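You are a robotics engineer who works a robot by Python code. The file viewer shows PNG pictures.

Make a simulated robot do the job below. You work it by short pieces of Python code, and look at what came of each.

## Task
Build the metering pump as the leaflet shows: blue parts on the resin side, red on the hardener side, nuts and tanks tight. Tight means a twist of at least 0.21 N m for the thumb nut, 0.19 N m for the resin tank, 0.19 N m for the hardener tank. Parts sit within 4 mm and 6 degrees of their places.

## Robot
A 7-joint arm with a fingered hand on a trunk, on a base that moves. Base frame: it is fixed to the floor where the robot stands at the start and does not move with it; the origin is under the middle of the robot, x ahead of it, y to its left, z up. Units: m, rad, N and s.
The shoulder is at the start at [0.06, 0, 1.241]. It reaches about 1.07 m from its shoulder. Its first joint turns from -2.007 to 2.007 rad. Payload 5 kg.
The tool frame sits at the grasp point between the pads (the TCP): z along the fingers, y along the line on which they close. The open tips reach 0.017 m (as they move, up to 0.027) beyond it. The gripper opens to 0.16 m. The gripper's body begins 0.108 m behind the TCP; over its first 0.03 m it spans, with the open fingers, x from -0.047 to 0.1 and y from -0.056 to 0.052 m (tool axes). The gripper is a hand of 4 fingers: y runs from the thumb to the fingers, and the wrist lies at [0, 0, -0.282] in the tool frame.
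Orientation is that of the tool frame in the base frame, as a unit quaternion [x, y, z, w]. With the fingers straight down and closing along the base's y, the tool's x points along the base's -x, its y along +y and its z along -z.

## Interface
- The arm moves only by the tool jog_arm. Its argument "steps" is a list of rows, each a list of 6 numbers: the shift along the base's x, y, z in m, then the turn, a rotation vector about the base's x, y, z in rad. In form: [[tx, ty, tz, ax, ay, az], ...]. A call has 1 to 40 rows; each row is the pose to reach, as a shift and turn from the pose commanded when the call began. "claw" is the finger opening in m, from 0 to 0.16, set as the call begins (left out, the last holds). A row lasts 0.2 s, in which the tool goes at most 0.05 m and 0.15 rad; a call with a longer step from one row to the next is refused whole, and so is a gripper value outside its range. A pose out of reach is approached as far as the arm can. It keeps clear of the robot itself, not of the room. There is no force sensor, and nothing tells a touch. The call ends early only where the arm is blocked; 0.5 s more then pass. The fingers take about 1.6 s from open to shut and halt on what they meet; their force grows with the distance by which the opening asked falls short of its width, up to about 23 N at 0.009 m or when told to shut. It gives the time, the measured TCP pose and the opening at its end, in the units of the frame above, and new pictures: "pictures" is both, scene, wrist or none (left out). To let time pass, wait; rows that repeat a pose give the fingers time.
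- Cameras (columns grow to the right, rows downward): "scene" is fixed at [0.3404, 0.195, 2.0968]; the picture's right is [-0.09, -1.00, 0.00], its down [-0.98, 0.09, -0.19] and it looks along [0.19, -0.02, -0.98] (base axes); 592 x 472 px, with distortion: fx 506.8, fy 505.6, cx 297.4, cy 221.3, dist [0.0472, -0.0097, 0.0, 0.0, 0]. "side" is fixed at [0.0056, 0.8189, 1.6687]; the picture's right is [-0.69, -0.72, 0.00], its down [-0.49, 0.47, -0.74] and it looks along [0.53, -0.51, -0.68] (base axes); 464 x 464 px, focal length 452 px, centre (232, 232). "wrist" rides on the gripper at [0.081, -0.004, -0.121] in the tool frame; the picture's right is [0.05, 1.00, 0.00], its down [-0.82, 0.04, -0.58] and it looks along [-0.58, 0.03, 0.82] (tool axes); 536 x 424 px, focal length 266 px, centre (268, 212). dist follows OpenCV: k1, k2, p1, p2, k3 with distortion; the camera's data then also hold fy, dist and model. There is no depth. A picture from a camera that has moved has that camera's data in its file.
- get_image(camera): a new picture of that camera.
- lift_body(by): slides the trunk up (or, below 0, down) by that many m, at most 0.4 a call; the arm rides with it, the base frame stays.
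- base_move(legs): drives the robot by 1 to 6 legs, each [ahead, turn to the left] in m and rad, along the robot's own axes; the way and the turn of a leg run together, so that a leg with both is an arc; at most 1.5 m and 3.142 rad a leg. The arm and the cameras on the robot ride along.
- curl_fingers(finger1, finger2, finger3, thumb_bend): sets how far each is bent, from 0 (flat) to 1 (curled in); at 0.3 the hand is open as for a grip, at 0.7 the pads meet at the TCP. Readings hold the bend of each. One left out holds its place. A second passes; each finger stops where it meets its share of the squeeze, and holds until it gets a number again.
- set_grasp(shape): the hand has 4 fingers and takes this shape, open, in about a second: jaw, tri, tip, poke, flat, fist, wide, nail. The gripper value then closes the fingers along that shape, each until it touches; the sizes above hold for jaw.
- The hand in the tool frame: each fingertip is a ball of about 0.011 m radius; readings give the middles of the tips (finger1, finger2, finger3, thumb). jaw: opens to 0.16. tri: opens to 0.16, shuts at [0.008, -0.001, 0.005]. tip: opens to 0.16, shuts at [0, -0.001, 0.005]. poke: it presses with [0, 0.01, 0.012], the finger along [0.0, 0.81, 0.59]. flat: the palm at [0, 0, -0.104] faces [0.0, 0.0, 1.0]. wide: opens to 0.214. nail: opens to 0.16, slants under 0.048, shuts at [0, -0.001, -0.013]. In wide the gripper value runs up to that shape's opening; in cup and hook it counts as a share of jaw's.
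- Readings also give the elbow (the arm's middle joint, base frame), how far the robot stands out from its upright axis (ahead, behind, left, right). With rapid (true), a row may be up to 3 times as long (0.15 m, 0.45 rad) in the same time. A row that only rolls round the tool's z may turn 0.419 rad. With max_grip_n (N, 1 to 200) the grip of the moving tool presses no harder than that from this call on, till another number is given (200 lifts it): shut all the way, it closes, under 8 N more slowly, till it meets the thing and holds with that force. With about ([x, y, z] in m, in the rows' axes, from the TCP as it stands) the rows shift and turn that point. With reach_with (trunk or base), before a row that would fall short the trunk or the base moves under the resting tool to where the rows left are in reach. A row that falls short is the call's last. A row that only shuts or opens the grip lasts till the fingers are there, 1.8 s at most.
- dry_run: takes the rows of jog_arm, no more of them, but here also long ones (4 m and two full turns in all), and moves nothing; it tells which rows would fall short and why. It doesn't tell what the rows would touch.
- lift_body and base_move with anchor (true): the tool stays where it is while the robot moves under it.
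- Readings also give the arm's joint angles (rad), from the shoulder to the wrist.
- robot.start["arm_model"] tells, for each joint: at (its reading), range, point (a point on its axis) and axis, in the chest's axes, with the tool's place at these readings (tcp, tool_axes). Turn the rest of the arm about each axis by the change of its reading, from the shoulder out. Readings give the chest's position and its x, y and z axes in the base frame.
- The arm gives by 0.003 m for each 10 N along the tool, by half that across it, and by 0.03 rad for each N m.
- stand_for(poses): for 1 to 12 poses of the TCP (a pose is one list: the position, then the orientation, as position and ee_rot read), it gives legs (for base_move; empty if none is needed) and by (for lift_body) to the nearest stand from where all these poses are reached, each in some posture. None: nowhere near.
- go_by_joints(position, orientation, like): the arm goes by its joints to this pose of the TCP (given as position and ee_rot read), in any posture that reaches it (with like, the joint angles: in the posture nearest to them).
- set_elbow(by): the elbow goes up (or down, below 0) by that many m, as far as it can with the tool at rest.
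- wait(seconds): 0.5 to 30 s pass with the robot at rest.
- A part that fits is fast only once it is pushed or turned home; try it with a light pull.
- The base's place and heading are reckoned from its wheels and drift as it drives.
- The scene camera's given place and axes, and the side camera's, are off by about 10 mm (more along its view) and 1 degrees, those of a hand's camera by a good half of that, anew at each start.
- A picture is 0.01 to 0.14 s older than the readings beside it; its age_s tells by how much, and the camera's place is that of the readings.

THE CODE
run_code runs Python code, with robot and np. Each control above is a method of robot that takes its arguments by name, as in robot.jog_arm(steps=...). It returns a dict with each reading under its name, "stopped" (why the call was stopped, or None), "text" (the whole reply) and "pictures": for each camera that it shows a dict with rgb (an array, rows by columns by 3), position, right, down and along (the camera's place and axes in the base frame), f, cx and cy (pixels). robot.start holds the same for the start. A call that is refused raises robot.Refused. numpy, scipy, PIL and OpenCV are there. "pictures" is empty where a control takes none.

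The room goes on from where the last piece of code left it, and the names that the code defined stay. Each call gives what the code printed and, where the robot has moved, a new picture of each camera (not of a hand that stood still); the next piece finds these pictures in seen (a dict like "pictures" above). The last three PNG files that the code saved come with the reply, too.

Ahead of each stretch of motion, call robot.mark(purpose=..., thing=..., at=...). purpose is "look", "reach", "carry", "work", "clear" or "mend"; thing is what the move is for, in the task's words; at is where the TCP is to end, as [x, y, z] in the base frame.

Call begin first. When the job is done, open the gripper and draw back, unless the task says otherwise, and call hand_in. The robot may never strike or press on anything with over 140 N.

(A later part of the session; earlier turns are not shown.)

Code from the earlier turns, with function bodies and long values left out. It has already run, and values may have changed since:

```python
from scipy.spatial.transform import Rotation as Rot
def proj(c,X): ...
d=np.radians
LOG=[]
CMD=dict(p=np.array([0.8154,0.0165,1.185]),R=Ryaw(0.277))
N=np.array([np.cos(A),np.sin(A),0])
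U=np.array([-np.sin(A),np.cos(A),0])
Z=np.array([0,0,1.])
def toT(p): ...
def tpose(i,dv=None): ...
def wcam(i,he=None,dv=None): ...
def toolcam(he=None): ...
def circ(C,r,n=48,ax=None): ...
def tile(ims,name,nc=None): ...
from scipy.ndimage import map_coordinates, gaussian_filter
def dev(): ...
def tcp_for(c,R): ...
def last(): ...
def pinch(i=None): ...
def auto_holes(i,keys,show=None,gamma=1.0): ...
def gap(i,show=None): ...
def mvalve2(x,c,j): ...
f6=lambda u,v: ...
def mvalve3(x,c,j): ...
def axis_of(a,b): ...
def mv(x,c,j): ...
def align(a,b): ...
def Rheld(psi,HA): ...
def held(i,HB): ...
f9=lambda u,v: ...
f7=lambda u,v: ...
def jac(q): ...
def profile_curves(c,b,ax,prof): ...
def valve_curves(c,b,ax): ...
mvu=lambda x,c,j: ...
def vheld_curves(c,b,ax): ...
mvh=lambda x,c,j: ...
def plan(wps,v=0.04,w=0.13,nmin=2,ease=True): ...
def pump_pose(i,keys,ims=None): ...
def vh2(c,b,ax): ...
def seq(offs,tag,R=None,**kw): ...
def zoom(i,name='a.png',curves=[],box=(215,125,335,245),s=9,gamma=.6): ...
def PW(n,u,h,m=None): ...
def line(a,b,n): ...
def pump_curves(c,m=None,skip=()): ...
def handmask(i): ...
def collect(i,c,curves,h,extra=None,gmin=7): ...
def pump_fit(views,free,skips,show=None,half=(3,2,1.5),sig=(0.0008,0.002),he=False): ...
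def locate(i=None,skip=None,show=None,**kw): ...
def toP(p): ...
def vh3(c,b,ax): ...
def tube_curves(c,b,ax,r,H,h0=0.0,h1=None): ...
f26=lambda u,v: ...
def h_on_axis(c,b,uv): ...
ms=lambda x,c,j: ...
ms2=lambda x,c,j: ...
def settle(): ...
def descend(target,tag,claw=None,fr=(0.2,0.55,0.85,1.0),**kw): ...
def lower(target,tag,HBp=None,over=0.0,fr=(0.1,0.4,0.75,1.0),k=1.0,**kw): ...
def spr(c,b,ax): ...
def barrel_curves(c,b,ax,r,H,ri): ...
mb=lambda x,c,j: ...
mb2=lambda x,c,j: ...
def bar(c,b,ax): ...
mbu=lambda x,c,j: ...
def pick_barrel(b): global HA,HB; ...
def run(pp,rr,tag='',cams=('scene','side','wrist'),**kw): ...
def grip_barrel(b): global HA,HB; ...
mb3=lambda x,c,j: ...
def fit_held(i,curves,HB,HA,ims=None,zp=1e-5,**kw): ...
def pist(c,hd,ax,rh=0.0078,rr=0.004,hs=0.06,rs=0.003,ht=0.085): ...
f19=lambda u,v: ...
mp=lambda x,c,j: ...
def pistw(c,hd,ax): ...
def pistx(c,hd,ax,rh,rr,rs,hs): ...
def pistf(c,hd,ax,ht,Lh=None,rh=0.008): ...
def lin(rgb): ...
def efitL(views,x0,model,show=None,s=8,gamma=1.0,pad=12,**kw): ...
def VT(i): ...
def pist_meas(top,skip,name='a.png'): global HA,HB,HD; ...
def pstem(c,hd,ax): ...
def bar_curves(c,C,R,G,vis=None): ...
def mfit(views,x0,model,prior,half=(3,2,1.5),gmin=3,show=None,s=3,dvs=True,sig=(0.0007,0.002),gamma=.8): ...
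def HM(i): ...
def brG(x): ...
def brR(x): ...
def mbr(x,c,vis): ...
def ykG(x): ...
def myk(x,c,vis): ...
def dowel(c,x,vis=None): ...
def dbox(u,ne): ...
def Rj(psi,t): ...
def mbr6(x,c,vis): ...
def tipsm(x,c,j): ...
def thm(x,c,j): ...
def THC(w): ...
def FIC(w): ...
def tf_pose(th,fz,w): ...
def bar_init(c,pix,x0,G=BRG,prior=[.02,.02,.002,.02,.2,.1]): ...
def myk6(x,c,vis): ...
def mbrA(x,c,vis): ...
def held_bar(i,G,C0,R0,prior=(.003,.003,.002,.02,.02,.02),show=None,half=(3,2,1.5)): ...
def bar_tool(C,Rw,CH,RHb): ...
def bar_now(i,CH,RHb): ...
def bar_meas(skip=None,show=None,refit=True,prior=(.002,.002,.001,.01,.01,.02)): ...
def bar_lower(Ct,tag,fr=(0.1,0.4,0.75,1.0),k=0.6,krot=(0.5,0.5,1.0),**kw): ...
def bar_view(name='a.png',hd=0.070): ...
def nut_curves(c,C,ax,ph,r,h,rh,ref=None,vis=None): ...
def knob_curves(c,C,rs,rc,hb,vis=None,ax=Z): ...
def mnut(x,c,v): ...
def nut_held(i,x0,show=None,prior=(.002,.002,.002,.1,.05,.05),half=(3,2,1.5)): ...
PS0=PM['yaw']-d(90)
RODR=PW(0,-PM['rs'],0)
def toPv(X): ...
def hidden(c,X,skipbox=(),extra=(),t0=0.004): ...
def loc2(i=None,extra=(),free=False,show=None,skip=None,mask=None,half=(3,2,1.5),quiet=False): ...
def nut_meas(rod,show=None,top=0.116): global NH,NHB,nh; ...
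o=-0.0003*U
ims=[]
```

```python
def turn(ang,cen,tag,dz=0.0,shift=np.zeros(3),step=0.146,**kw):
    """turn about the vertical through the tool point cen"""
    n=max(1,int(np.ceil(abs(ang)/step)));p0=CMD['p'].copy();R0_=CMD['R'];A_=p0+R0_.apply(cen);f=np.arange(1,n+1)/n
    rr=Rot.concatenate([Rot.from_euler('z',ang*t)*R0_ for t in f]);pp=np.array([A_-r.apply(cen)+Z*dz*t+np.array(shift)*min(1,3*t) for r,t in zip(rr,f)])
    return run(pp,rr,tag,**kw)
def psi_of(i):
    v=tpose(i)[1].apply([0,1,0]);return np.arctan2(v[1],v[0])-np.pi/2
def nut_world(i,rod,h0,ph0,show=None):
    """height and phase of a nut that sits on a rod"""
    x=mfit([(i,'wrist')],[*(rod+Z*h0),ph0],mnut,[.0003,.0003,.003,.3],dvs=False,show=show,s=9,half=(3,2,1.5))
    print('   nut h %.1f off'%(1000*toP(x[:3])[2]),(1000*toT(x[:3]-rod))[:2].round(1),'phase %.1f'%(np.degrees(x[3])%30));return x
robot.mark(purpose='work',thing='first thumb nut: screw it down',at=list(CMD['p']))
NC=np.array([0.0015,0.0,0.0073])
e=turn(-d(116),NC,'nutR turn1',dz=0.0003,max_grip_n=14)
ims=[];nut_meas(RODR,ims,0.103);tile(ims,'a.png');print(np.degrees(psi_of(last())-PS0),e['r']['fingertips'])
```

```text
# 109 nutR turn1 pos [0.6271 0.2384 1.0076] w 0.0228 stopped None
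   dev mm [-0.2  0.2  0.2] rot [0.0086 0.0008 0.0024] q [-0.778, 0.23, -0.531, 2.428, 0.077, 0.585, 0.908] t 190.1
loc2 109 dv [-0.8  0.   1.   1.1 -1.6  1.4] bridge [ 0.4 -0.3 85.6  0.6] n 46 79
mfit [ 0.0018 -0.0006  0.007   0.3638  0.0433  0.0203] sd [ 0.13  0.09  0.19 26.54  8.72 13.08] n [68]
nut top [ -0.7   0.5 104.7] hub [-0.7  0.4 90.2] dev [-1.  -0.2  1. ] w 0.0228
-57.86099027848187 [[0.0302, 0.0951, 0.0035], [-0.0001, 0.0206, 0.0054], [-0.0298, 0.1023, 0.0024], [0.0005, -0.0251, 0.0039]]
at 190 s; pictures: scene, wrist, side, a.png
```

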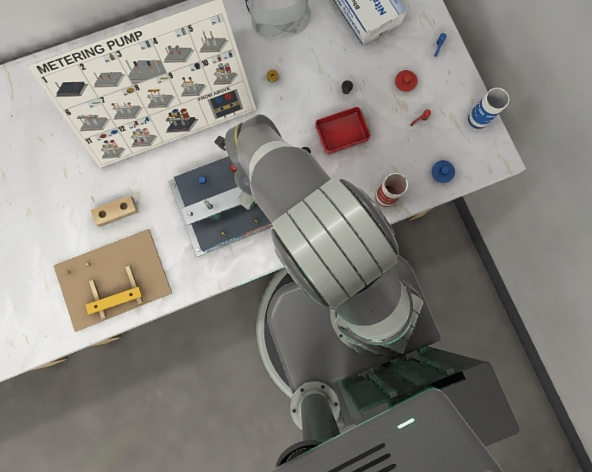

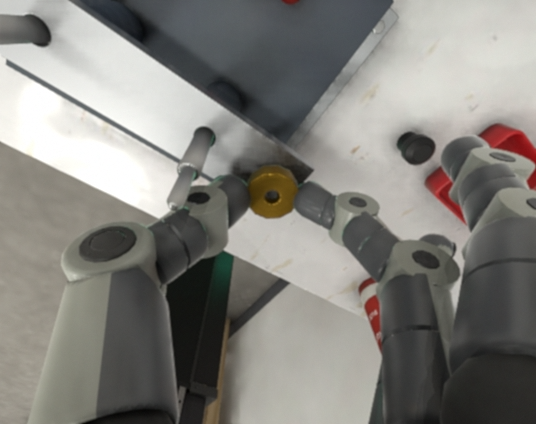

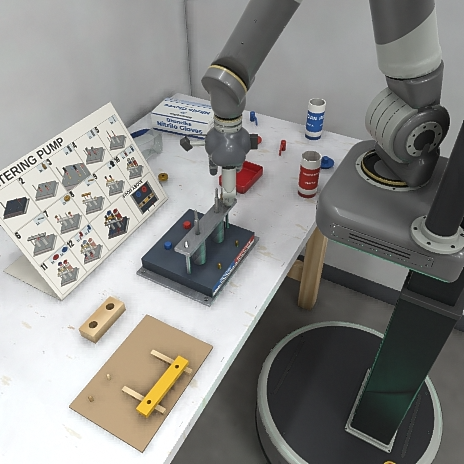

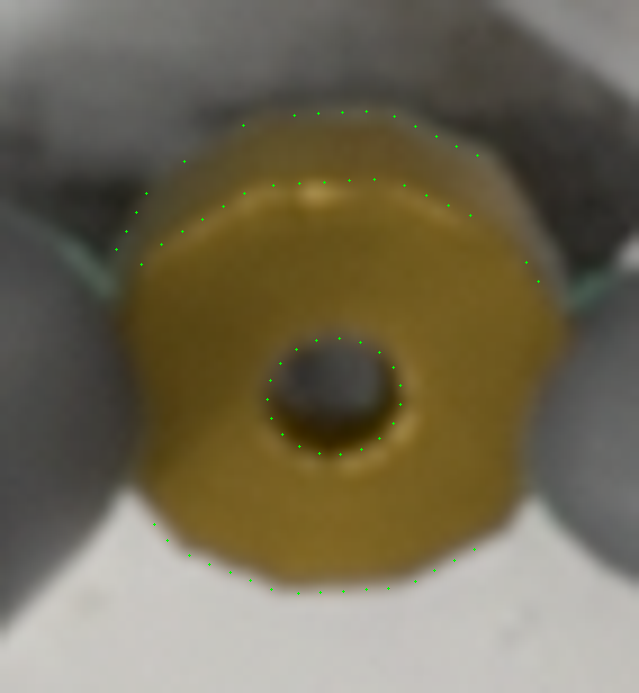

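```python
e=seq([Z*0.001],'nutR open1',claw=0.038)
i=last();loc2(extra=[((0,-0.088),0.017,0.088,0.106)]);ims=[]
p,Rm=tpose(i);ph=np.arctan2(*Rm.apply([0,1,0])[[1,0]])+d(15)
xw=nut_world(i,RODR,0.103,ph,ims);print('nut in tool',Rm.inv().apply(xw[:3]-p),e['r']['fingertips'])
c=wcam(i)
ims.append(zoom(i,None,[circ(RODR+Z*0.1008,0.0036,24),circ(xw[:3],0.0041,24)],box=(252,177,292,217),s=18,gamma=.7))
tile(ims,'a.png')
```

```text
# 110 nutR open1 pos [0.6275 0.2357 1.007 ] w 0.037 stopped None
   dev mm [ 0.2 -2.5 -1.4] rot [ 0.0049 -0.0009  0.0024] q [-0.78, 0.232, -0.531, 2.428, 0.075, 0.581, 0.908] t 191.6
loc2 110 dv [-0.4  0.9  1.   1.1 -1.3 -0.6] bridge [ 0.3 -0.3 85.6  1.2] n 45 77
mfit [ 0.6276  0.2403  1.0026 -0.3541] sd [ 0.11  0.16  0.3  21.21] n [89]
   nut h 105.8 off [-0.2  0.8] phase 9.7
nut in tool [ 0.0024 -0.0017  0.0053] [[0.0306, 0.1229, -0.0145], [0.0005, 0.0295, 0.0056], [-0.0301, 0.1218, -0.0125], [-0.0005, -0.0326, 0.0041]]
at 192 s; pictures: scene, wrist, side, a.png
```

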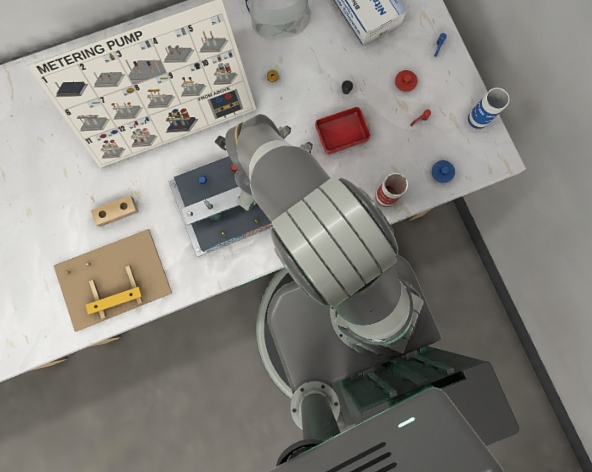

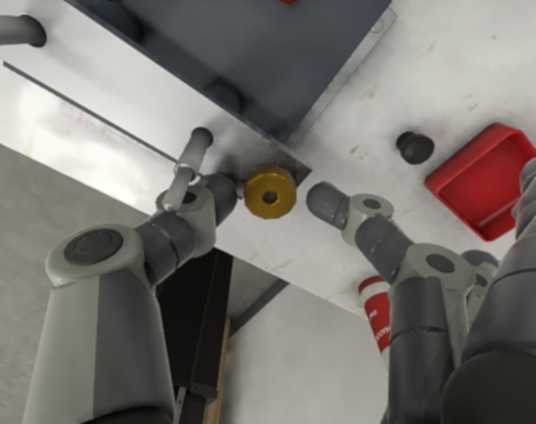

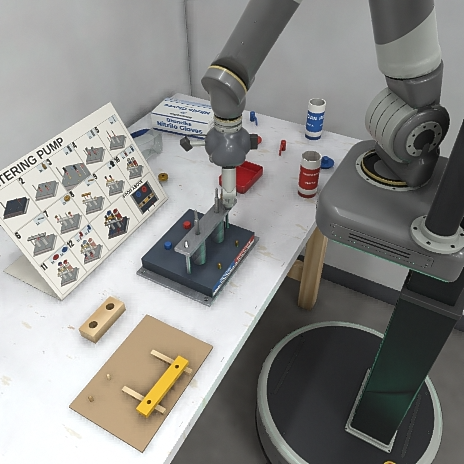

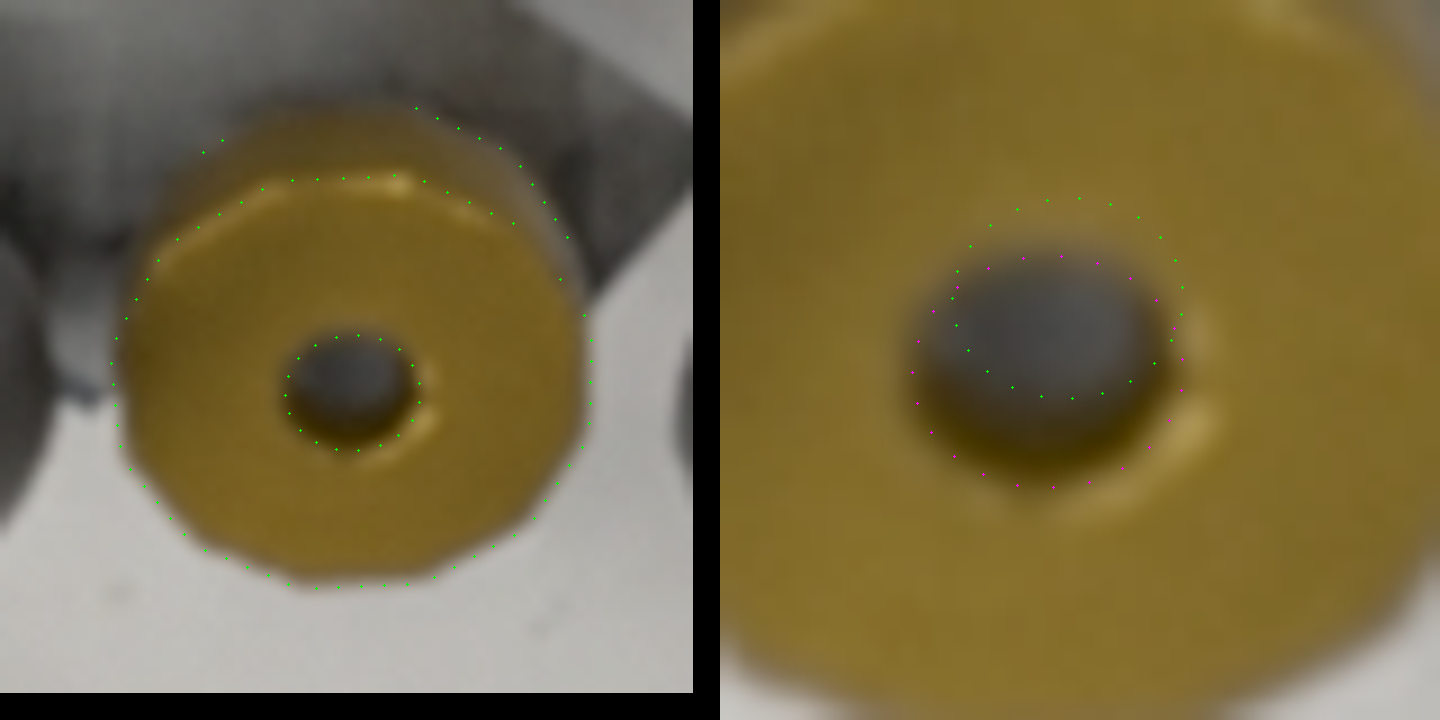

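```python
def roll(ang,cen,tag,R_end=None,dz=0.0,shift=np.zeros(3),step=0.3,hold=False,**kw):
    """turn about the vertical through the tool point cen, eased at both ends; hold: first row waits for the fingers"""
    n=max(2,int(np.ceil(abs(ang)/step))+1);vel=np.ones(n);vel[0]=0.6;vel[-1]=0.4;f=np.cumsum(vel)/vel.sum()
    p0=CMD['p'].copy();Ra=CMD['R'];A_=p0+Ra.apply(cen)
    fix=np.zeros(3) if R_end is None else (R_end*(Rot.from_euler('z',ang)*Ra).inv()).as_rotvec()
    rr=[Rot.from_rotvec(fix*t)*Rot.from_euler('z',ang*t)*Ra for t in f];pp=[A_-r.apply(cen)+Z*dz*t+np.array(shift)*t for r,t in zip(rr,f)]
    if hold: rr=[Ra]+rr;pp=[p0]+pp
    pp=np.array(pp);rr=Rot.concatenate(rr)
    try: return run(pp,rr,tag,**kw)
    except robot.Refused as ex:
        print('refused:',str(ex)[:200]);return run(pp,rr,tag,rapid=True,**kw)
def nut_tool(i,z0,ph0=d(15),show=None,zp=.0015,xy0=(0.0013,-0.0006)):
    a_=tpose(i)[1].inv().apply(Z)
    return nut_held(i,[*xy0,z0,ph0,a_[0]+0.02,a_[1]],show,prior=(.003,.003,zp,.3,.005,.005),half=(4,3,2,1.5))
def tipdepth(i,xt,name=None):
    """how far the rod's tip lies under the nut's top, from the far edges in the hole"""
    c=toolcam();ax=tpose(i)[1].inv().apply(Z);C=np.array(xt[:3]);rgb=LOG[i]['pics']['wrist']['rgb'].astype(float)
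    a=proj(c,C);b=proj(c,C-[0.0041,0,0]);s=np.linspace(-1.2,1.6,57);pts=a+s[:,None]*(b-a)
    prof=np.stack([map_coordinates(rgb[...,k],[pts[:,1],pts[:,0]],order=3) for k in range(3)],1)
    return s,prof
ps_end=PS0+d(62);ang=ps_end-(np.arctan2(*CMD['R'].apply([0,1,0])[[1,0]])-np.pi/2);print(np.degrees(ang))
Rend=Rj(ps_end,d(-1));cen=np.array([0.0014,-0.0017,0.0068])
e=roll(ang,cen,'nutR back1',R_end=Rend,dz=-0.002,shift=Rend.apply([0.0,-0.001,0])*[1,1,0])
i=last();loc2(extra=[((0,-0.088),0.017,0.088,0.106)]);ims=[]
xt=nut_tool(i,0.005,show=ims);print('nut',(1000*(toP(held(i,xt[:3]))-toP(RODR))).round(1),'tcp h',toP(tpose(i)[0])[2].round(4),e['r']['fingertips'])
ims.append(zoom(i,None,[circ(RODR+Z*0.1008,0.0036,24)],box=(252,177,292,217),s=18,gamma=.7));tile(ims,'a.png')
```

```text
120.0077329990164
# 111 nutR back1 pos [0.6273 0.2396 1.0062] w 0.037 stopped None
   dev mm [-1.2 -1.1 -0.2] rot [0.0008 0.0016 0.003 ] q [-0.325, 0.218, -0.068, 2.414, -0.086, 0.578, -1.047] t 193.7
loc2 111 dv [ 0.4  0.4 -1.1 -0.7 -0.2  0.3] bridge [ 0.1 -0.3 86.   1.1] n 90 98
mfit [0.0006 0.0002 0.003  0.3608 0.0202 0.0182] sd [ 0.21  0.06  0.33 19.75  4.54  4.7 ] n [95]
nut [  0.    0.4 104.8] tcp h 0.1078 [[0.0302, 0.1242, -0.0156], [0.0005, 0.0295, 0.0056], [-0.0305, 0.1248, -0.0153], [-0.0005, -0.0326, 0.0041]]
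at 194 s; pictures: scene, wrist, side, a.png
```

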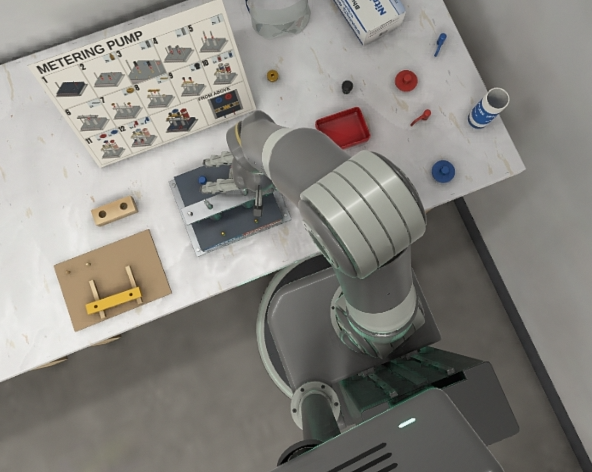

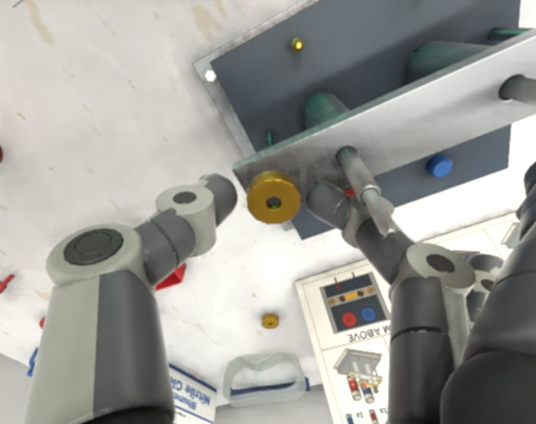

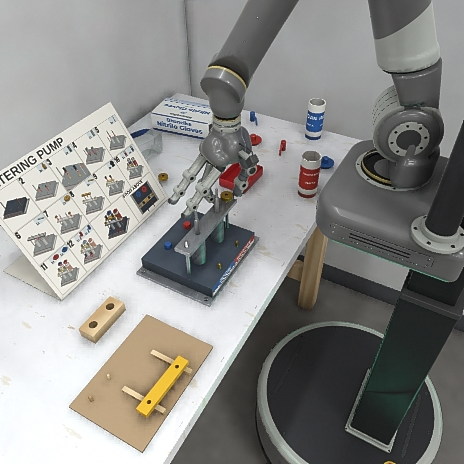

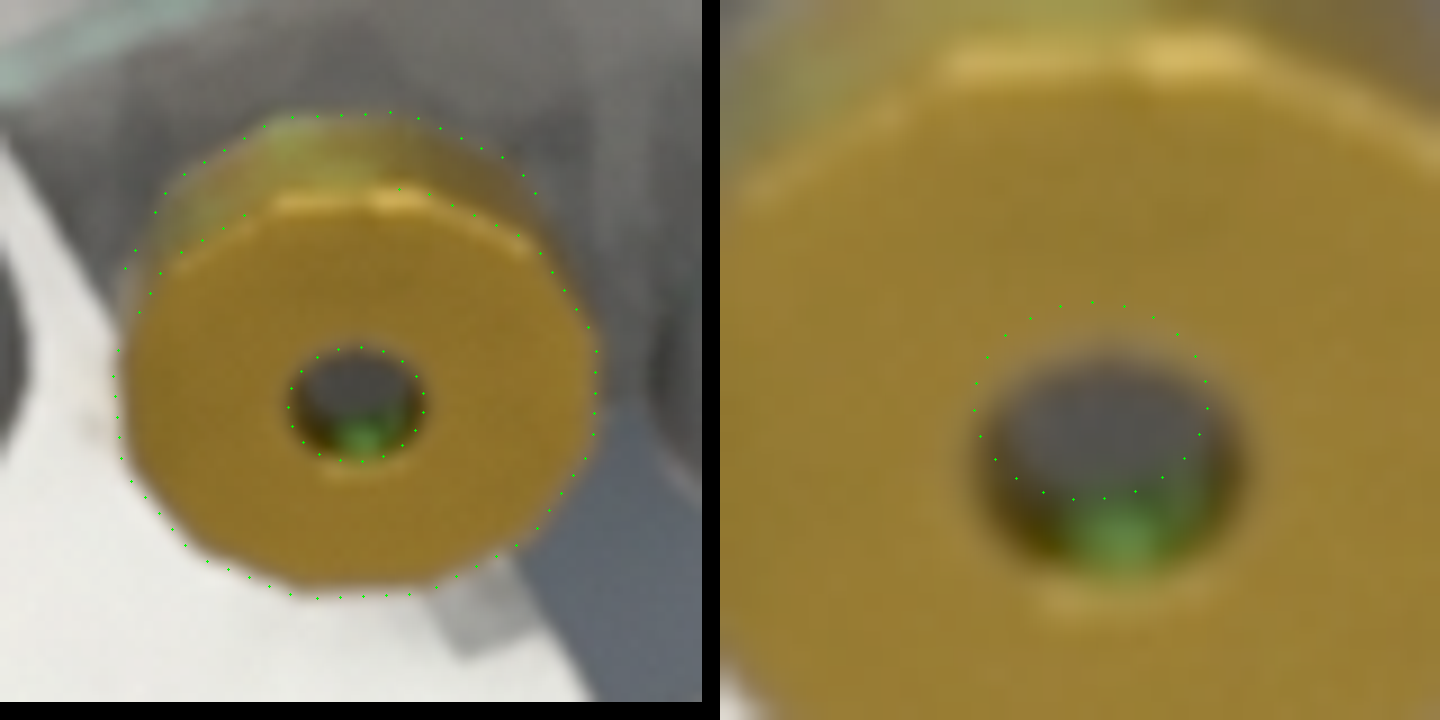

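```python
def cmd_axis(i,xt): return LOG[i]['cp']+LOG[i]['cR'].apply(xt[:3])
AXA=cmd_axis(111,xt);AXB=cmd_axis(110,np.array([0.0024,-0.0017,0.0053]));print((1000*(AXB-AXA)).round(1))
NC=np.array([0.0011,-0.0005,0.004])
def arc_rows(pA,RA,pB,ang,cen,step=0.3):
    """rows from axis point pA to pB (command frame) turning by ang"""
    n=max(2,int(np.ceil(abs(ang)/step))+1);vel=np.ones(n);vel[0]=0.6;vel[-1]=0.4;f=np.cumsum(vel)/vel.sum()
    rr=[Rot.from_euler('z',ang*t)*RA for t in f];return [pA*(1-t)+pB*t-r.apply(cen) for r,t in zip(rr,f)],rr
def stroke(tag,zt,force,ang=-d(120),step=0.25):
    """centre while closing, then turn; zt: commanded TCP height"""
    Ra=CMD['R'];a=np.r_[AXA[:2],zt-NC[2]];b=np.r_[AXB[:2],zt-NC[2]]
    seq([a-Ra.apply(NC)-CMD['p']],tag+' grip',claw=0.0,max_grip_n=force,cams=('wrist',))
    pp,rr=arc_rows(a,Ra,a+(b-a)*abs(ang)/d(120),ang,NC,step)
    return run(np.array(pp),Rot.concatenate(rr),tag+' turn')
ZTC=CMD['p'][2]+0.0005
e=stroke('nutR 2',ZTC,14)
ims=[];i=last()
xg=nut_tool(i-1,0.004,0.3);xh=nut_tool(i,0.004,0.3,show=ims);print('phase in hand: gripped %.1f, after the turn %.1f'%(np.degrees(xg[3]),np.degrees(xh[3])),e['r']['width'],e['r']['fingertips'])
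e=seq([Z*0],'nutR open2',claw=0.038)
i=last();xt=nut_tool(i,0.004,0.3,show=ims);AXB=cmd_axis(i,xt);print((1000*(AXB-AXA)).round(1))
tile([zoom(k,None,[],box=(252,180,292,220),s=16,gamma=.7) for k in (110,i)]+ims,'a.png',2)
```

```text
[-0.3  0.1 -0.3]
# 112 nutR 2 grip pos [0.6278 0.24   1.0062] w 0.0246 stopped None
   dev mm [-1.4 -1.2 -0.7] rot [0.0028 0.0014 0.0008] q [-0.326, 0.218, -0.068, 2.414, -0.086, 0.579, -1.045] t 195.0
# 113 nutR 2 turn pos [0.6271 0.2382 1.0046] w 0.0242 stopped None
   dev mm [-0.2 -1.8 -2.3] rot [ 0.0029 -0.0017 -0.0003] q [-0.792, 0.25, -0.536, 2.416, 0.073, 0.595, 0.916] t 197.5
mfit [ 0.0013 -0.0002  0.0027  0.3846  0.0202  0.02  ] sd [ 0.25  0.08  0.4  24.13  4.55  4.78] n [69]
mfit [ 0.0011 -0.0001  0.0036  0.4958  0.0208  0.015 ] sd [ 0.28  0.09  0.44 27.7   4.63  4.79] n [68]
phase in hand: gripped 22.0, after the turn 28.4 0.0242 [[0.03, 0.0939, 0.0042], [0.0001, 0.0219, 0.0058], [-0.0299, 0.0947, 0.0053], [0.0002, -0.0233, 0.0039]]
# 114 nutR open2 pos [0.6264 0.2402 1.006 ] w 0.0363 stopped None
   dev mm [-0.9  0.2 -0.9] rot [ 0.0028 -0.0017  0.0024] q [-0.794, 0.248, -0.536, 2.414, 0.07, 0.6, 0.918] t 199.0
mfit [0.0012 0.     0.0042 0.4894 0.0198 0.0145] sd [ 0.22  0.06  0.35 20.99  4.56  4.72] n [92]
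[ 0.1 -0.1 -0.6]
at 199 s; pictures: scene, wrist, side, a.png
```

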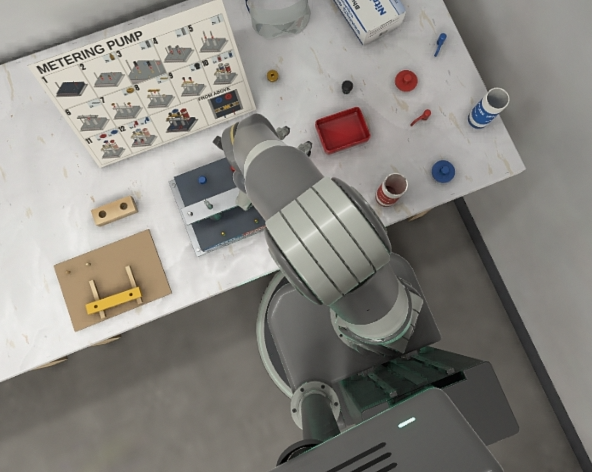

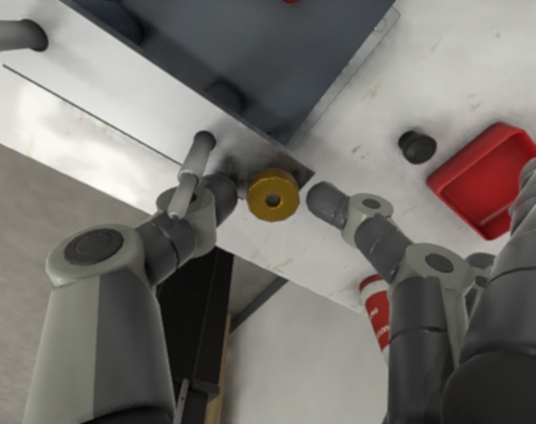

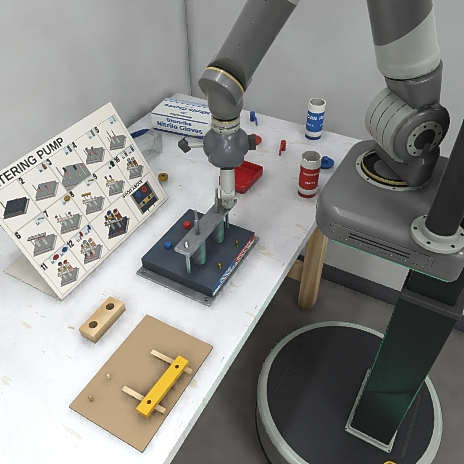

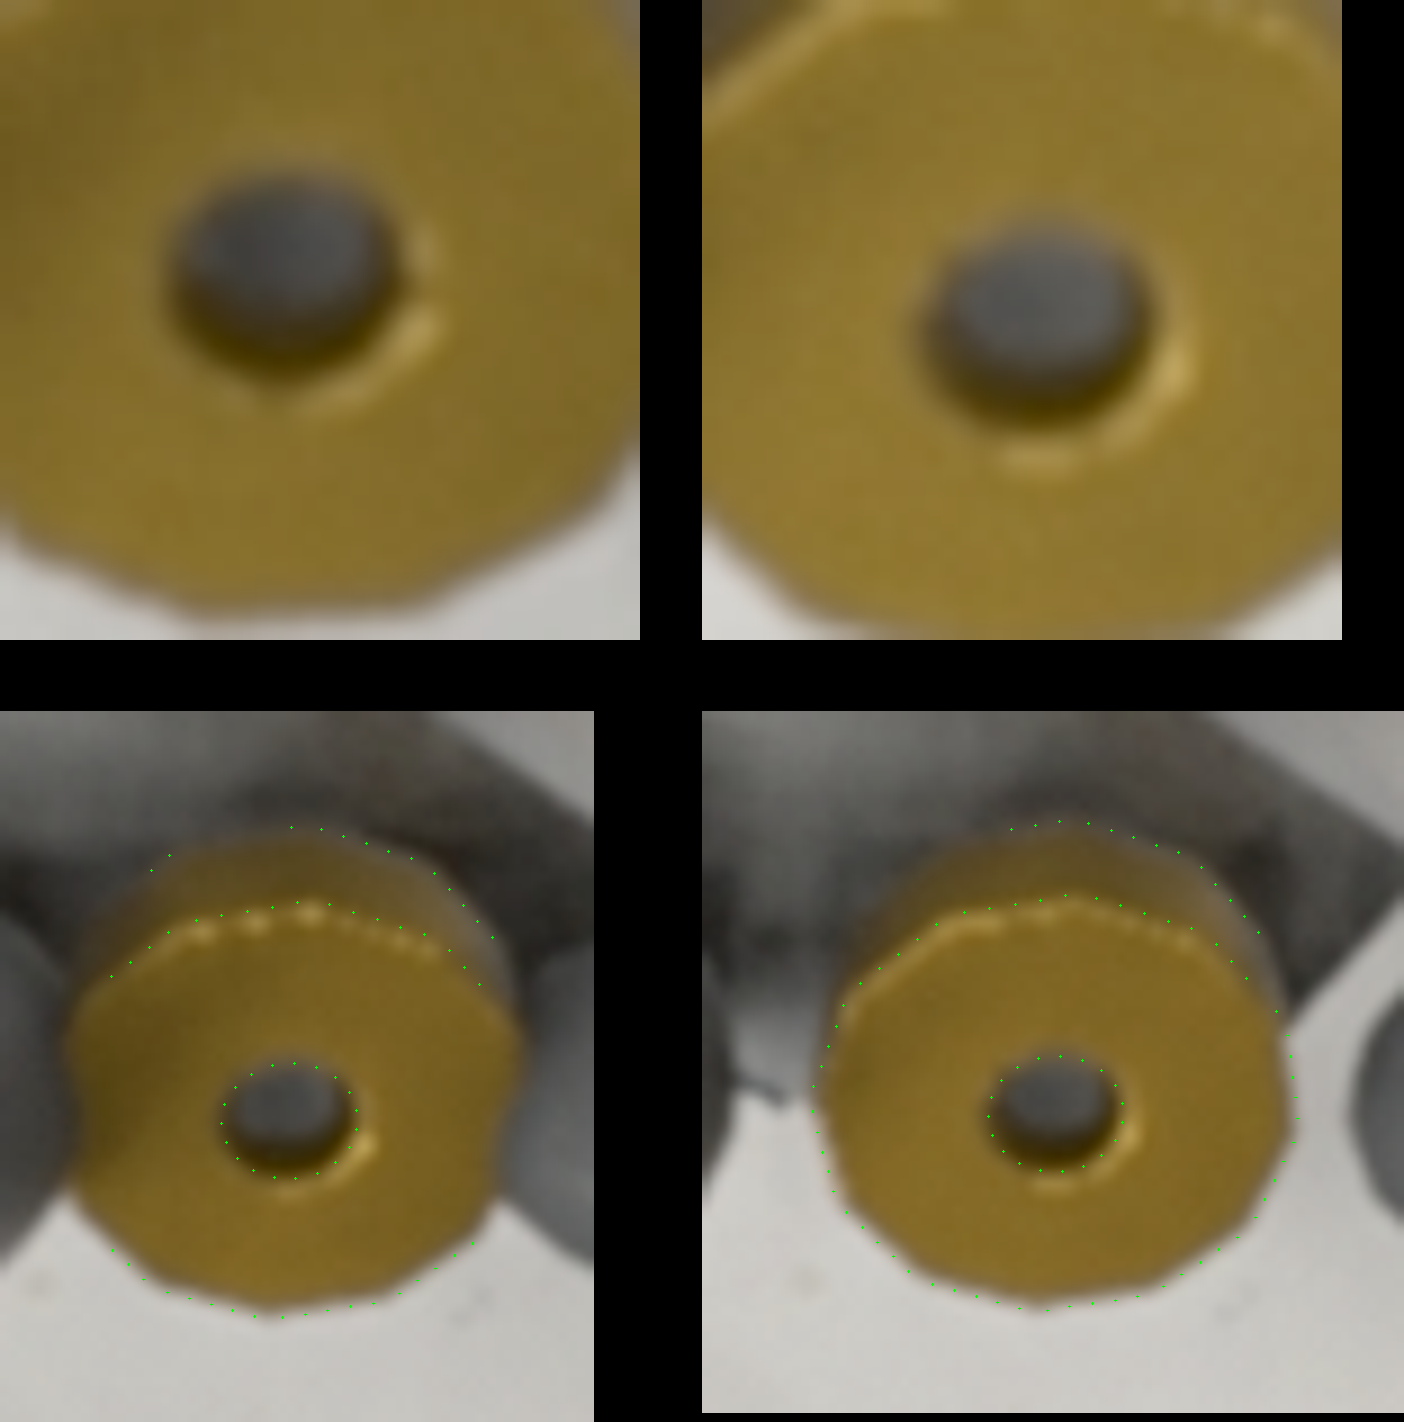

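```python
def cmd_psi(): return np.arctan2(*CMD['R'].apply([0,1,0])[[1,0]])-np.pi/2
def back(tag,ph,zt,rod,amax=62,want=13,claw=0.038):
    """open and swing back so that the pads meet two flats"""
    global AXA
    now=np.degrees(cmd_psi()-PS0);room=amax-now;al=room-((room-(np.degrees(ph)-want))%30)
    if room-al>22: al=room
    Ra=CMD['R'];b=CMD['p']+Ra.apply(NC);a=np.r_[AXA[:2],zt-NC[2]]
    pp,rr=arc_rows(b,Ra,a,d(al),NC,0.36)
    e=run(np.array([CMD['p']]+pp),Rot.concatenate([Ra]+rr),tag+' back',claw=claw)
    i=last();loc2(extra=[((0,toP(rod)[1]),0.017,0.088,0.106)],quiet=True)
    xt=nut_tool(i,toP(tpose(i)[0])[2]-NUTH[-1],(ph-d(al))%d(30));AXA=cmd_axis(i,xt)
    xw=nut_world(i,rod,toP(held(i,xt[:3]))[2],xt[3]+psi_of(i)+np.pi);NUTH.append(toP(xw[:3])[2])
    print('   back by %.0f, phase in hand %.1f, tcp h %.1f'%(al,np.degrees(xt[3])%30,1000*toP(tpose(i)[0])[2]))
    return xt
def after(x0):
    i=last();best=None
    xh=nut_tool(i,x0[2]+0.0005,x0[3]+0.08)
    print('   phase in hand %.1f -> %.1f, z %.1f -> %.1f'%(np.degrees(x0[3]),np.degrees(xh[3]),1000*x0[2],1000*xh[2]),'w',LOG[i]['r']['width'],'twist',(tpose(i)[1]*CMD['R'].inv()).as_rotvec()[2].round(4));return xh
NUTH=[0.1035]
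print([nut_world(111,RODR,0.1045,0.3608+psi_of(111)+np.pi)][0][2])
xt=back('nutR 3',xt[3],ZTC,RODR)
e=stroke('nutR 3',ZTC,18,ang=-(cmd_psi()-PS0+d(58)))
xh=after(xt)
tile([zoom(k,None,[],box=(235,160,310,235),s=8,gamma=.7) for k in (last()-2,last()-1,last())],'a.png')
```

```text
mfit [0.6278 0.2399 1.0018 3.3173] sd [ 0.17  0.05  0.27 20.22] n [97]
   nut h 105.0 off [-0.1  0.4] phase 10.1
1.0017530857188164
# 115 nutR 3 back pos [0.6293 0.2401 1.0059] w 0.0363 stopped None
   dev mm [ 0.1 -0.8 -1. ] rot [ 0.0024 -0.0027  0.0045] q [-0.382, 0.215, -0.126, 2.416, -0.07, 0.572, -0.798] t 201.0
mfit [ 0.0018 -0.001   0.0045  0.2278  0.0169  0.021 ] sd [ 0.21  0.06  0.34 21.18  4.58  4.73] n [91]
mfit [0.6278 0.2399 1.0012 2.9272] sd [ 0.17  0.08  0.28 21.4 ] n [95]
   nut h 104.4 off [-0.   0.4] phase 17.7
   back by 105, phase in hand 13.1, tcp h 108.9
# 116 nutR 3 grip pos [0.6284 0.2393 1.0043] w 0.0241 stopped None
   dev mm [ 0.  -1.4 -2.6] rot [ 0.004  -0.0051 -0.0057] q [-0.384, 0.215, -0.126, 2.419, -0.066, 0.567, -0.791] t 202.3
# 117 nutR 3 turn pos [0.6268 0.2401 1.0056] w 0.0238 stopped None
   dev mm [-0.8  0.3 -1.3] rot [-0.0052 -0.0032 -0.0021] q [-0.798, 0.253, -0.536, 2.41, 0.061, 0.6, 0.932] t 204.7
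mfit [ 0.0011 -0.0002  0.0039  0.2573  0.0151  0.0213] sd [ 0.3   0.09  0.47 27.42  4.66  4.83] n [65]
   phase in hand 13.1 -> 14.7, z 4.5 -> 3.9 w 0.0238 twist -0.0029
at 205 s; pictures: scene, wrist, side, a.png
```

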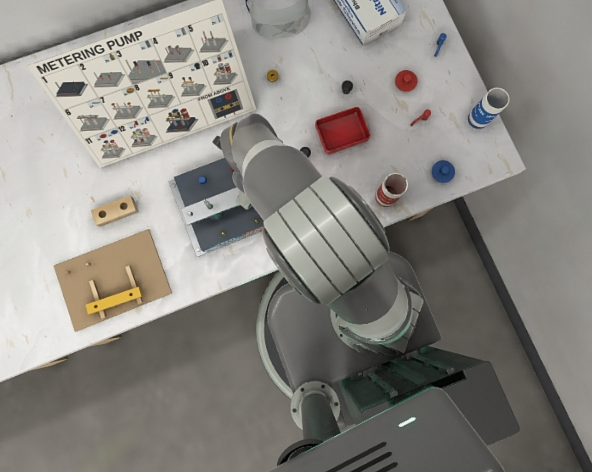

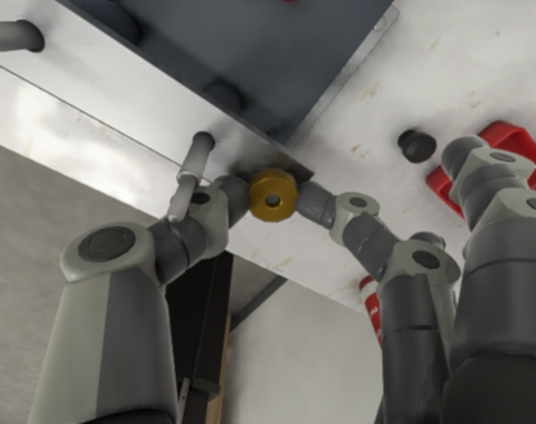

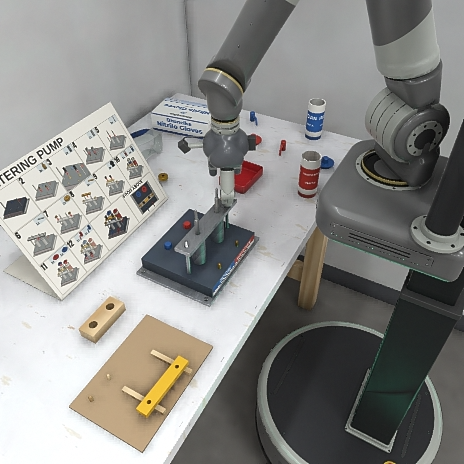

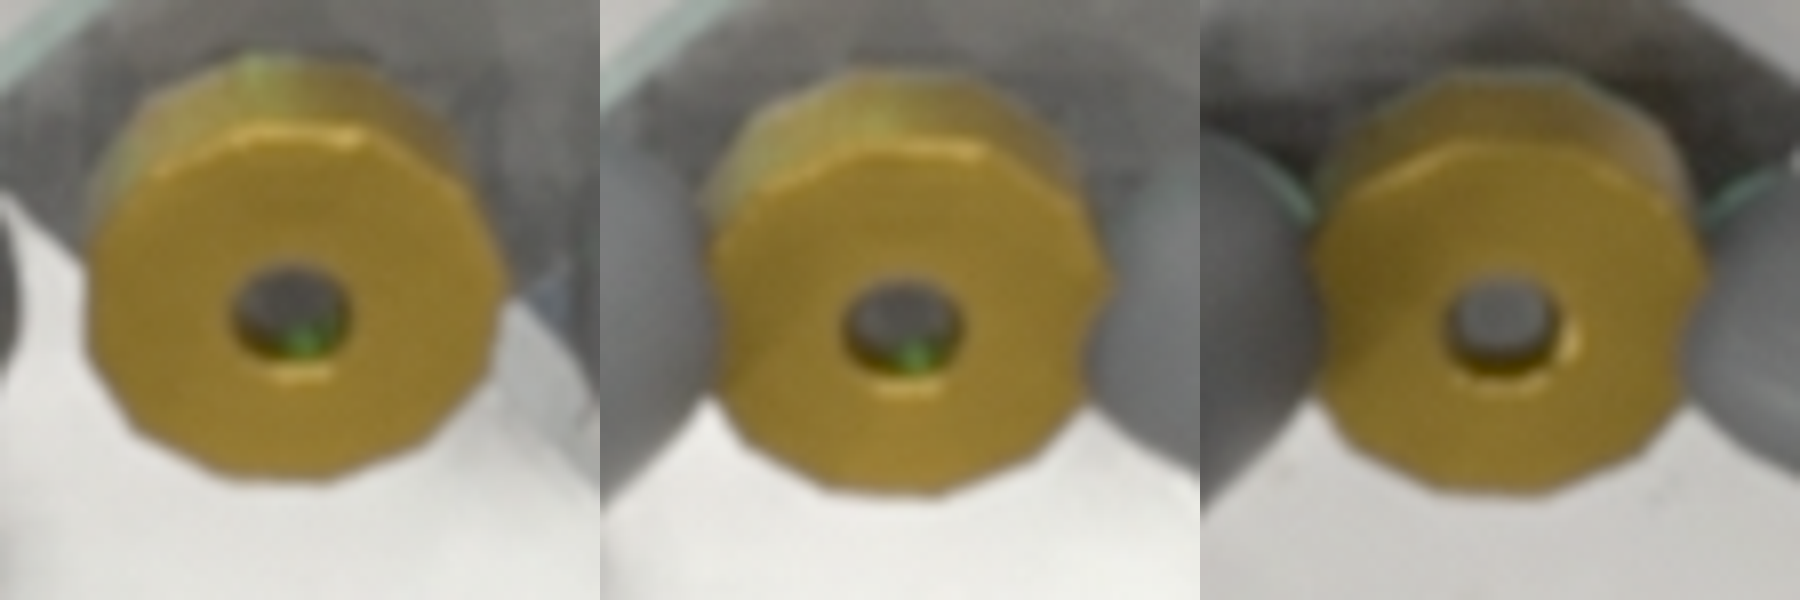

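```python
def cycle(tag,ph,rod,force=18):
    xt=back(tag,ph,ZTC,rod)
    if NUTH[-1]<HSTOP: return xt,None
    ang=-(cmd_psi()-PS0+d(58));stroke(tag,ZTC,force,ang=ang)
    return xt,after(xt)
HSTOP=0.1012
for k in (4,5,6):
    xt,xh=cycle('nutR %d'%k,xh[3],RODR)
    if xh is None or abs(np.degrees(xh[3]-xt[3]))>7: break
print(np.round(NUTH,4))
tile([zoom(k,None,[],box=(235,160,310,235),s=8,gamma=.7) for k in (last()-2,last()-1,last())],'a.png')
```

```text
# 118 nutR 4 back pos [0.628  0.2406 1.006 ] w 0.0373 stopped None
   dev mm [-0.3 -0.5 -0.9] rot [-0.0012  0.0017  0.0069] q [-0.367, 0.216, -0.11, 2.41, -0.077, 0.59, -1.066] t 207.5
mfit [0.0015 0.     0.0047 0.2677 0.0208 0.0145] sd [ 0.21  0.06  0.34 20.49  4.63  4.76] n [90]
mfit [0.6278 0.2399 1.0008 3.2264] sd [ 0.17  0.06  0.28 20.46] n [90]
   nut h 104.0 off [-0.1  0.4] phase 4.9
   back by 120, phase in hand 15.3, tcp h 108.7
# 119 nutR 4 grip pos [0.6279 0.2399 1.0048] w 0.0243 stopped None
   dev mm [-0.2 -1.8 -2.1] rot [0.0012 0.0056 0.0008] q [-0.368, 0.218, -0.112, 2.407, -0.075, 0.592, -1.059] t 209.5
# 120 nutR 4 turn pos [0.6281 0.2393 1.0053] w 0.0238 stopped None
   dev mm [ 0.3 -0.5 -1.6] rot [-0.0004  0.0055 -0.0111] q [-0.799, 0.25, -0.546, 2.409, 0.075, 0.611, 0.911] t 212.0
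mfit [ 0.0011 -0.0008  0.0052  0.3726  0.015   0.0118] sd [ 0.28  0.09  0.45 25.47  4.64  4.8 ] n [70]
   phase in hand 15.3 -> 21.3, z 4.7 -> 5.2 w 0.0238 twist -0.0107
# 121 nutR 5 back pos [0.6276 0.2409 1.0068] w 0.0361 stopped None
   dev mm [-0.5 -0.3 -0.1] rot [ 0.0003 -0.0034  0.0053] q [-0.428, 0.211, -0.166, 2.417, -0.061, 0.578, -0.684] t 215.1
mfit [ 0.0004 -0.0011  0.0058  0.2224  0.0179  0.0176] sd [ 0.21  0.06  0.34 20.24  4.54  4.72] n [92]
mfit [0.6278 0.2399 1.0006 2.7985] sd [ 0.16  0.09  0.28 21.57] n [93]
   nut h 103.9 off [-0.1  0.5] phase 10.3
   back by 98, phase in hand 12.7, tcp h 109.8
# 122 nutR 5 grip pos [0.6277 0.2396 1.0057] w 0.022 stopped None
   dev mm [-0.7 -0.7 -1.2] rot [ 0.0003 -0.0033  0.0014] q [-0.424, 0.211, -0.166, 2.419, -0.059, 0.574, -0.686] t 216.4
# 123 nutR 5 turn pos [0.6271 0.2394 1.0054] w 0.0219 stopped None
   dev mm [-0.5 -0.3 -1.5] rot [-0.0032  0.002  -0.0048] q [-0.792, 0.248, -0.534, 2.412, 0.061, 0.602, 0.927] t 218.5
mfit [ 0.001  -0.0002  0.0055  0.2497  0.0154  0.0176] sd [ 0.28  0.09  0.46 25.93  4.62  4.81] n [63]
   phase in hand 12.7 -> 14.3, z 5.8 -> 5.5 w 0.0219 twist -0.0036
# 124 nutR 6 back pos [0.6291 0.2381 1.0053] w 0.0359 stopped None
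   dev mm [ 0.7 -2.7 -1.6] rot [-0.0016 -0.0022  0.0049] q [-0.33, 0.215, -0.072, 2.416, -0.096, 0.578, -1.04] t 221.3
mfit [0.002  0.0008 0.005  0.2179 0.0169 0.0144] sd [ 0.2   0.06  0.34 19.37  4.54  4.78] n [93]
mfit [0.6277 0.2398 1.0003 3.1768] sd [ 0.17  0.06  0.28 20.49] n [94]
   nut h 103.6 off [-0.2  0.4] phase 2.0
   back by 120, phase in hand 12.5, tcp h 108.7
# 125 nutR 6 grip pos [0.6269 0.2403 1.0072] w 0.0221 stopped None
   dev mm [-0.9 -1.9  0.3] rot [ 0.0002 -0.0044 -0.0013] q [-0.337, 0.213, -0.072, 2.416, -0.098, 0.581, -1.026] t 222.0
# 126 nutR 6 turn pos [0.6266 0.239  1.0053] w 0.0226 stopped None
   dev mm [-1.2 -0.8 -1.6] rot [ 0.001  -0.0026 -0.0021] q [-0.768, 0.243, -0.508, 2.414, 0.052, 0.597, 0.935] t 224.5
mfit [ 0.0006 -0.0002  0.0055  0.335   0.0204  0.0172] sd [ 0.29  0.11  0.47 27.18  4.64  4.85] n [61]
   phase in hand 12.5 -> 19.2, z 5.0 -> 5.5 w 0.0226 twist -0.002
[0.1035 0.1044 0.104  0.1039 0.1036]
at 224 s; pictures: scene, wrist, side, a.png
```

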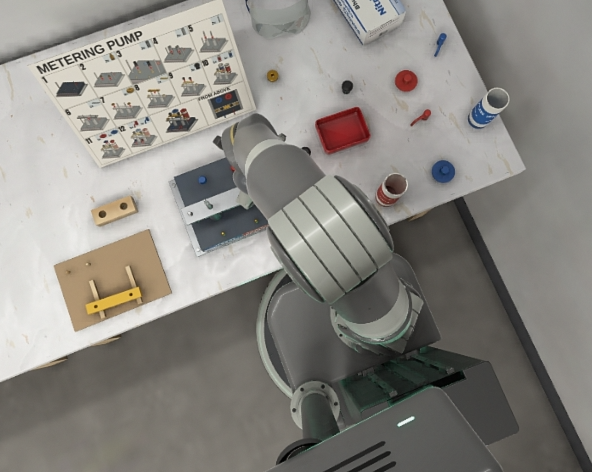

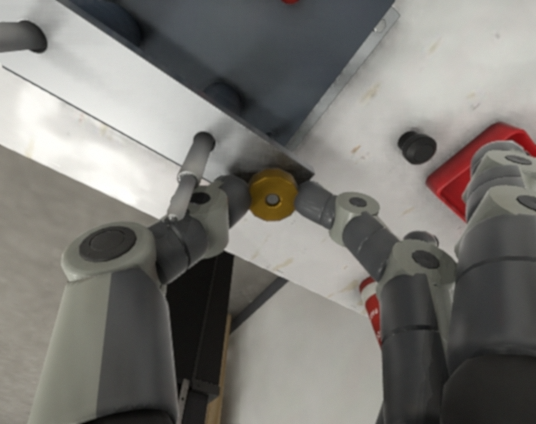

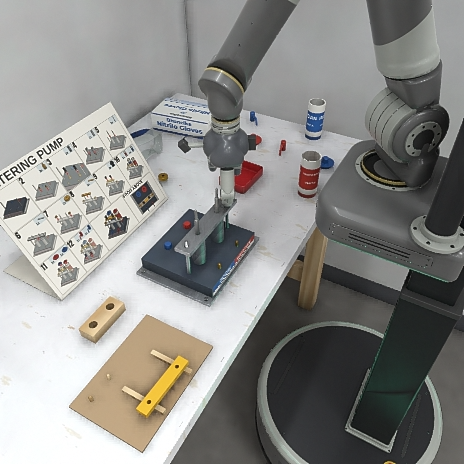

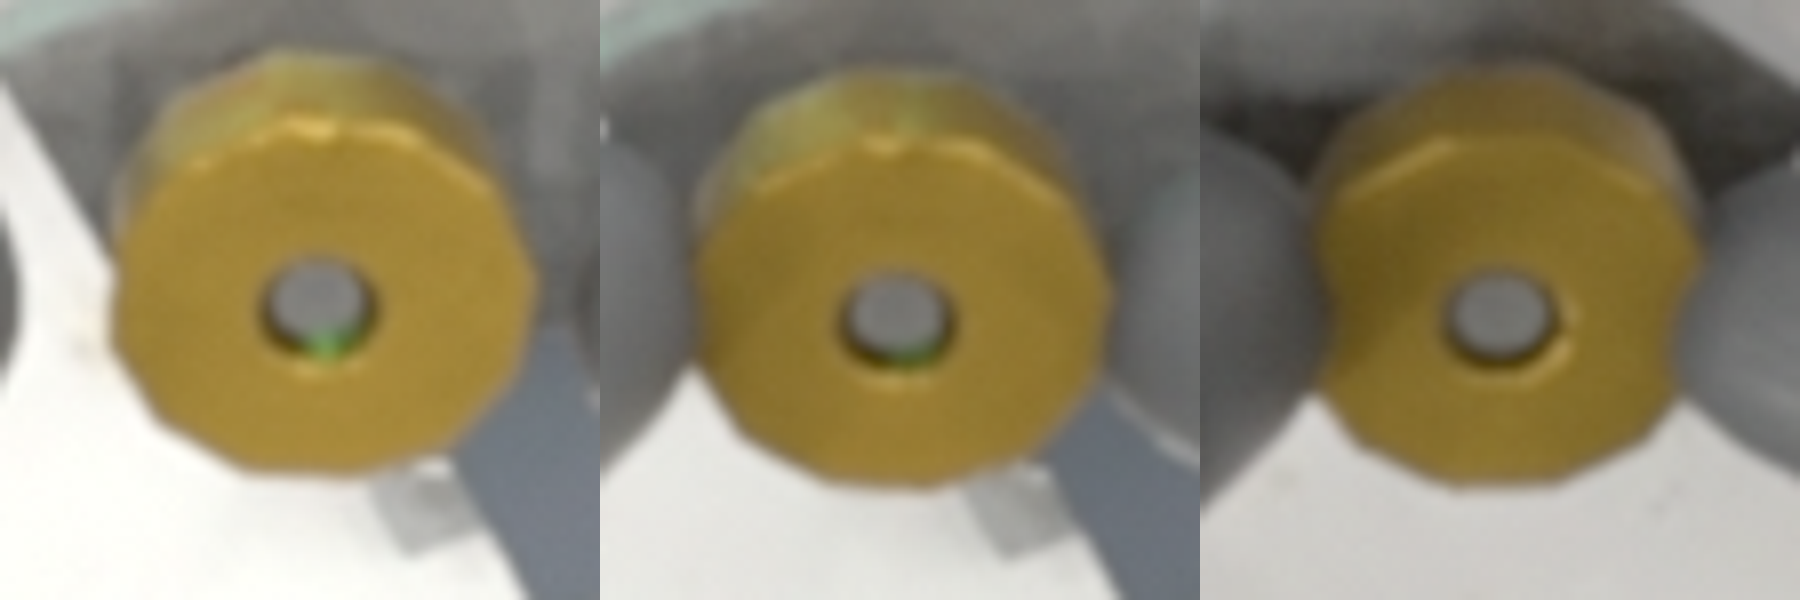

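```python
import io,contextlib
def quiet(f,*a,**k):
    s=io.StringIO()
    try:
        with contextlib.redirect_stdout(s): return f(*a,**k)
    except Exception:
        print(s.getvalue()[-1500:]);raise
def nut_best(i,z0):
    """phase without a prior guess"""
    rgb=lin(LOG[i]['pics']['wrist']['rgb']);x=quiet(nut_tool,i,z0,d(15));c=toolcam();M=HM(i);sc_=[]
    phs=np.radians(np.arange(0,30,1.0))
    xs=[quiet(nut_held,i,[*x[:3],p_,x[4],x[5]],None,(.001,.001,.001,.3,.005,.005),(2,1.5)) for p_ in np.radians([5,15,25])]
    a=np.angle(np.mean([np.exp(12j*y[3]) for y in xs]))/12%d(30);y=np.mean(xs,0);y[3]=a
    return y
def cycle2(tag,ph,rod,force=18,tail=12):
    xt=quiet(back,tag,ph,ZTC,rod);a0=np.degrees(cmd_psi()-PS0)
    ang=-(cmd_psi()-PS0+d(58-tail));quiet(stroke,tag,ZTC,force,ang=ang,step=0.3)
    x1=nut_best(last(),xt[2])
    quiet(turn,-d(tail),NC,tag+' tail',step=0.11)
    x2=nut_best(last(),xt[2]);sl=(np.degrees(x2[3]-x1[3])+10)%30-10
    print(tag,'#',last(),'h %.1f'%(1000*NUTH[-1]),'from %.0f'%a0,'phase %.1f -> %.1f -> %.1f'%(np.degrees(xt[3])%30,np.degrees(x1[3]),np.degrees(x2[3])),'slip in tail %.1f'%sl,'z in hand %.1f'%(1000*x2[2]),'w',LOG[-1]['r']['width'],'dev',(1000*dev()).round(1),'twist',(tpose(last())[1]*CMD['R'].inv()).as_rotvec()[2].round(4))
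    return x2,sl,(np.degrees(x1[3]-xt[3])+10)%30-10
for k in (7,8,9,10):
    xh,sl,s1=cycle2('nutR %d'%k,xh[3],RODR)
    if sl>4 or abs(s1)>9: break
tile([zoom(k,None,[],box=(235,160,310,235),s=8,gamma=.7) for k in (last()-3,last()-1,last())],'a.png')
```

```text
nutR 7 # 130 h 103.0 from 62 phase 17.2 -> 25.1 -> 25.0 slip in tail -0.1 z in hand 5.2 w 0.0244 dev [-0.9 -1.6 -1.6] twist -0.0087
nutR 8 # 134 h 102.7 from 44 phase 12.0 -> 14.8 -> 15.2 slip in tail 0.4 z in hand 6.4 w 0.0222 dev [-1.3 -0.7 -1.3] twist -0.0014
nutR 9 # 138 h 102.3 from 62 phase 14.6 -> 23.6 -> 24.5 slip in tail 1.0 z in hand 6.4 w 0.0242 dev [-0.2 -1.1 -2.5] twist -0.0003
nutR 10 # 142 h 102.0 from 44 phase 10.5 -> 14.7 -> 13.8 slip in tail -0.9 z in hand 7.4 w 0.0241 dev [-0.9 -1.4 -0.4] twist 0.0002
at 253 s; pictures: scene, wrist, side, a.png
```

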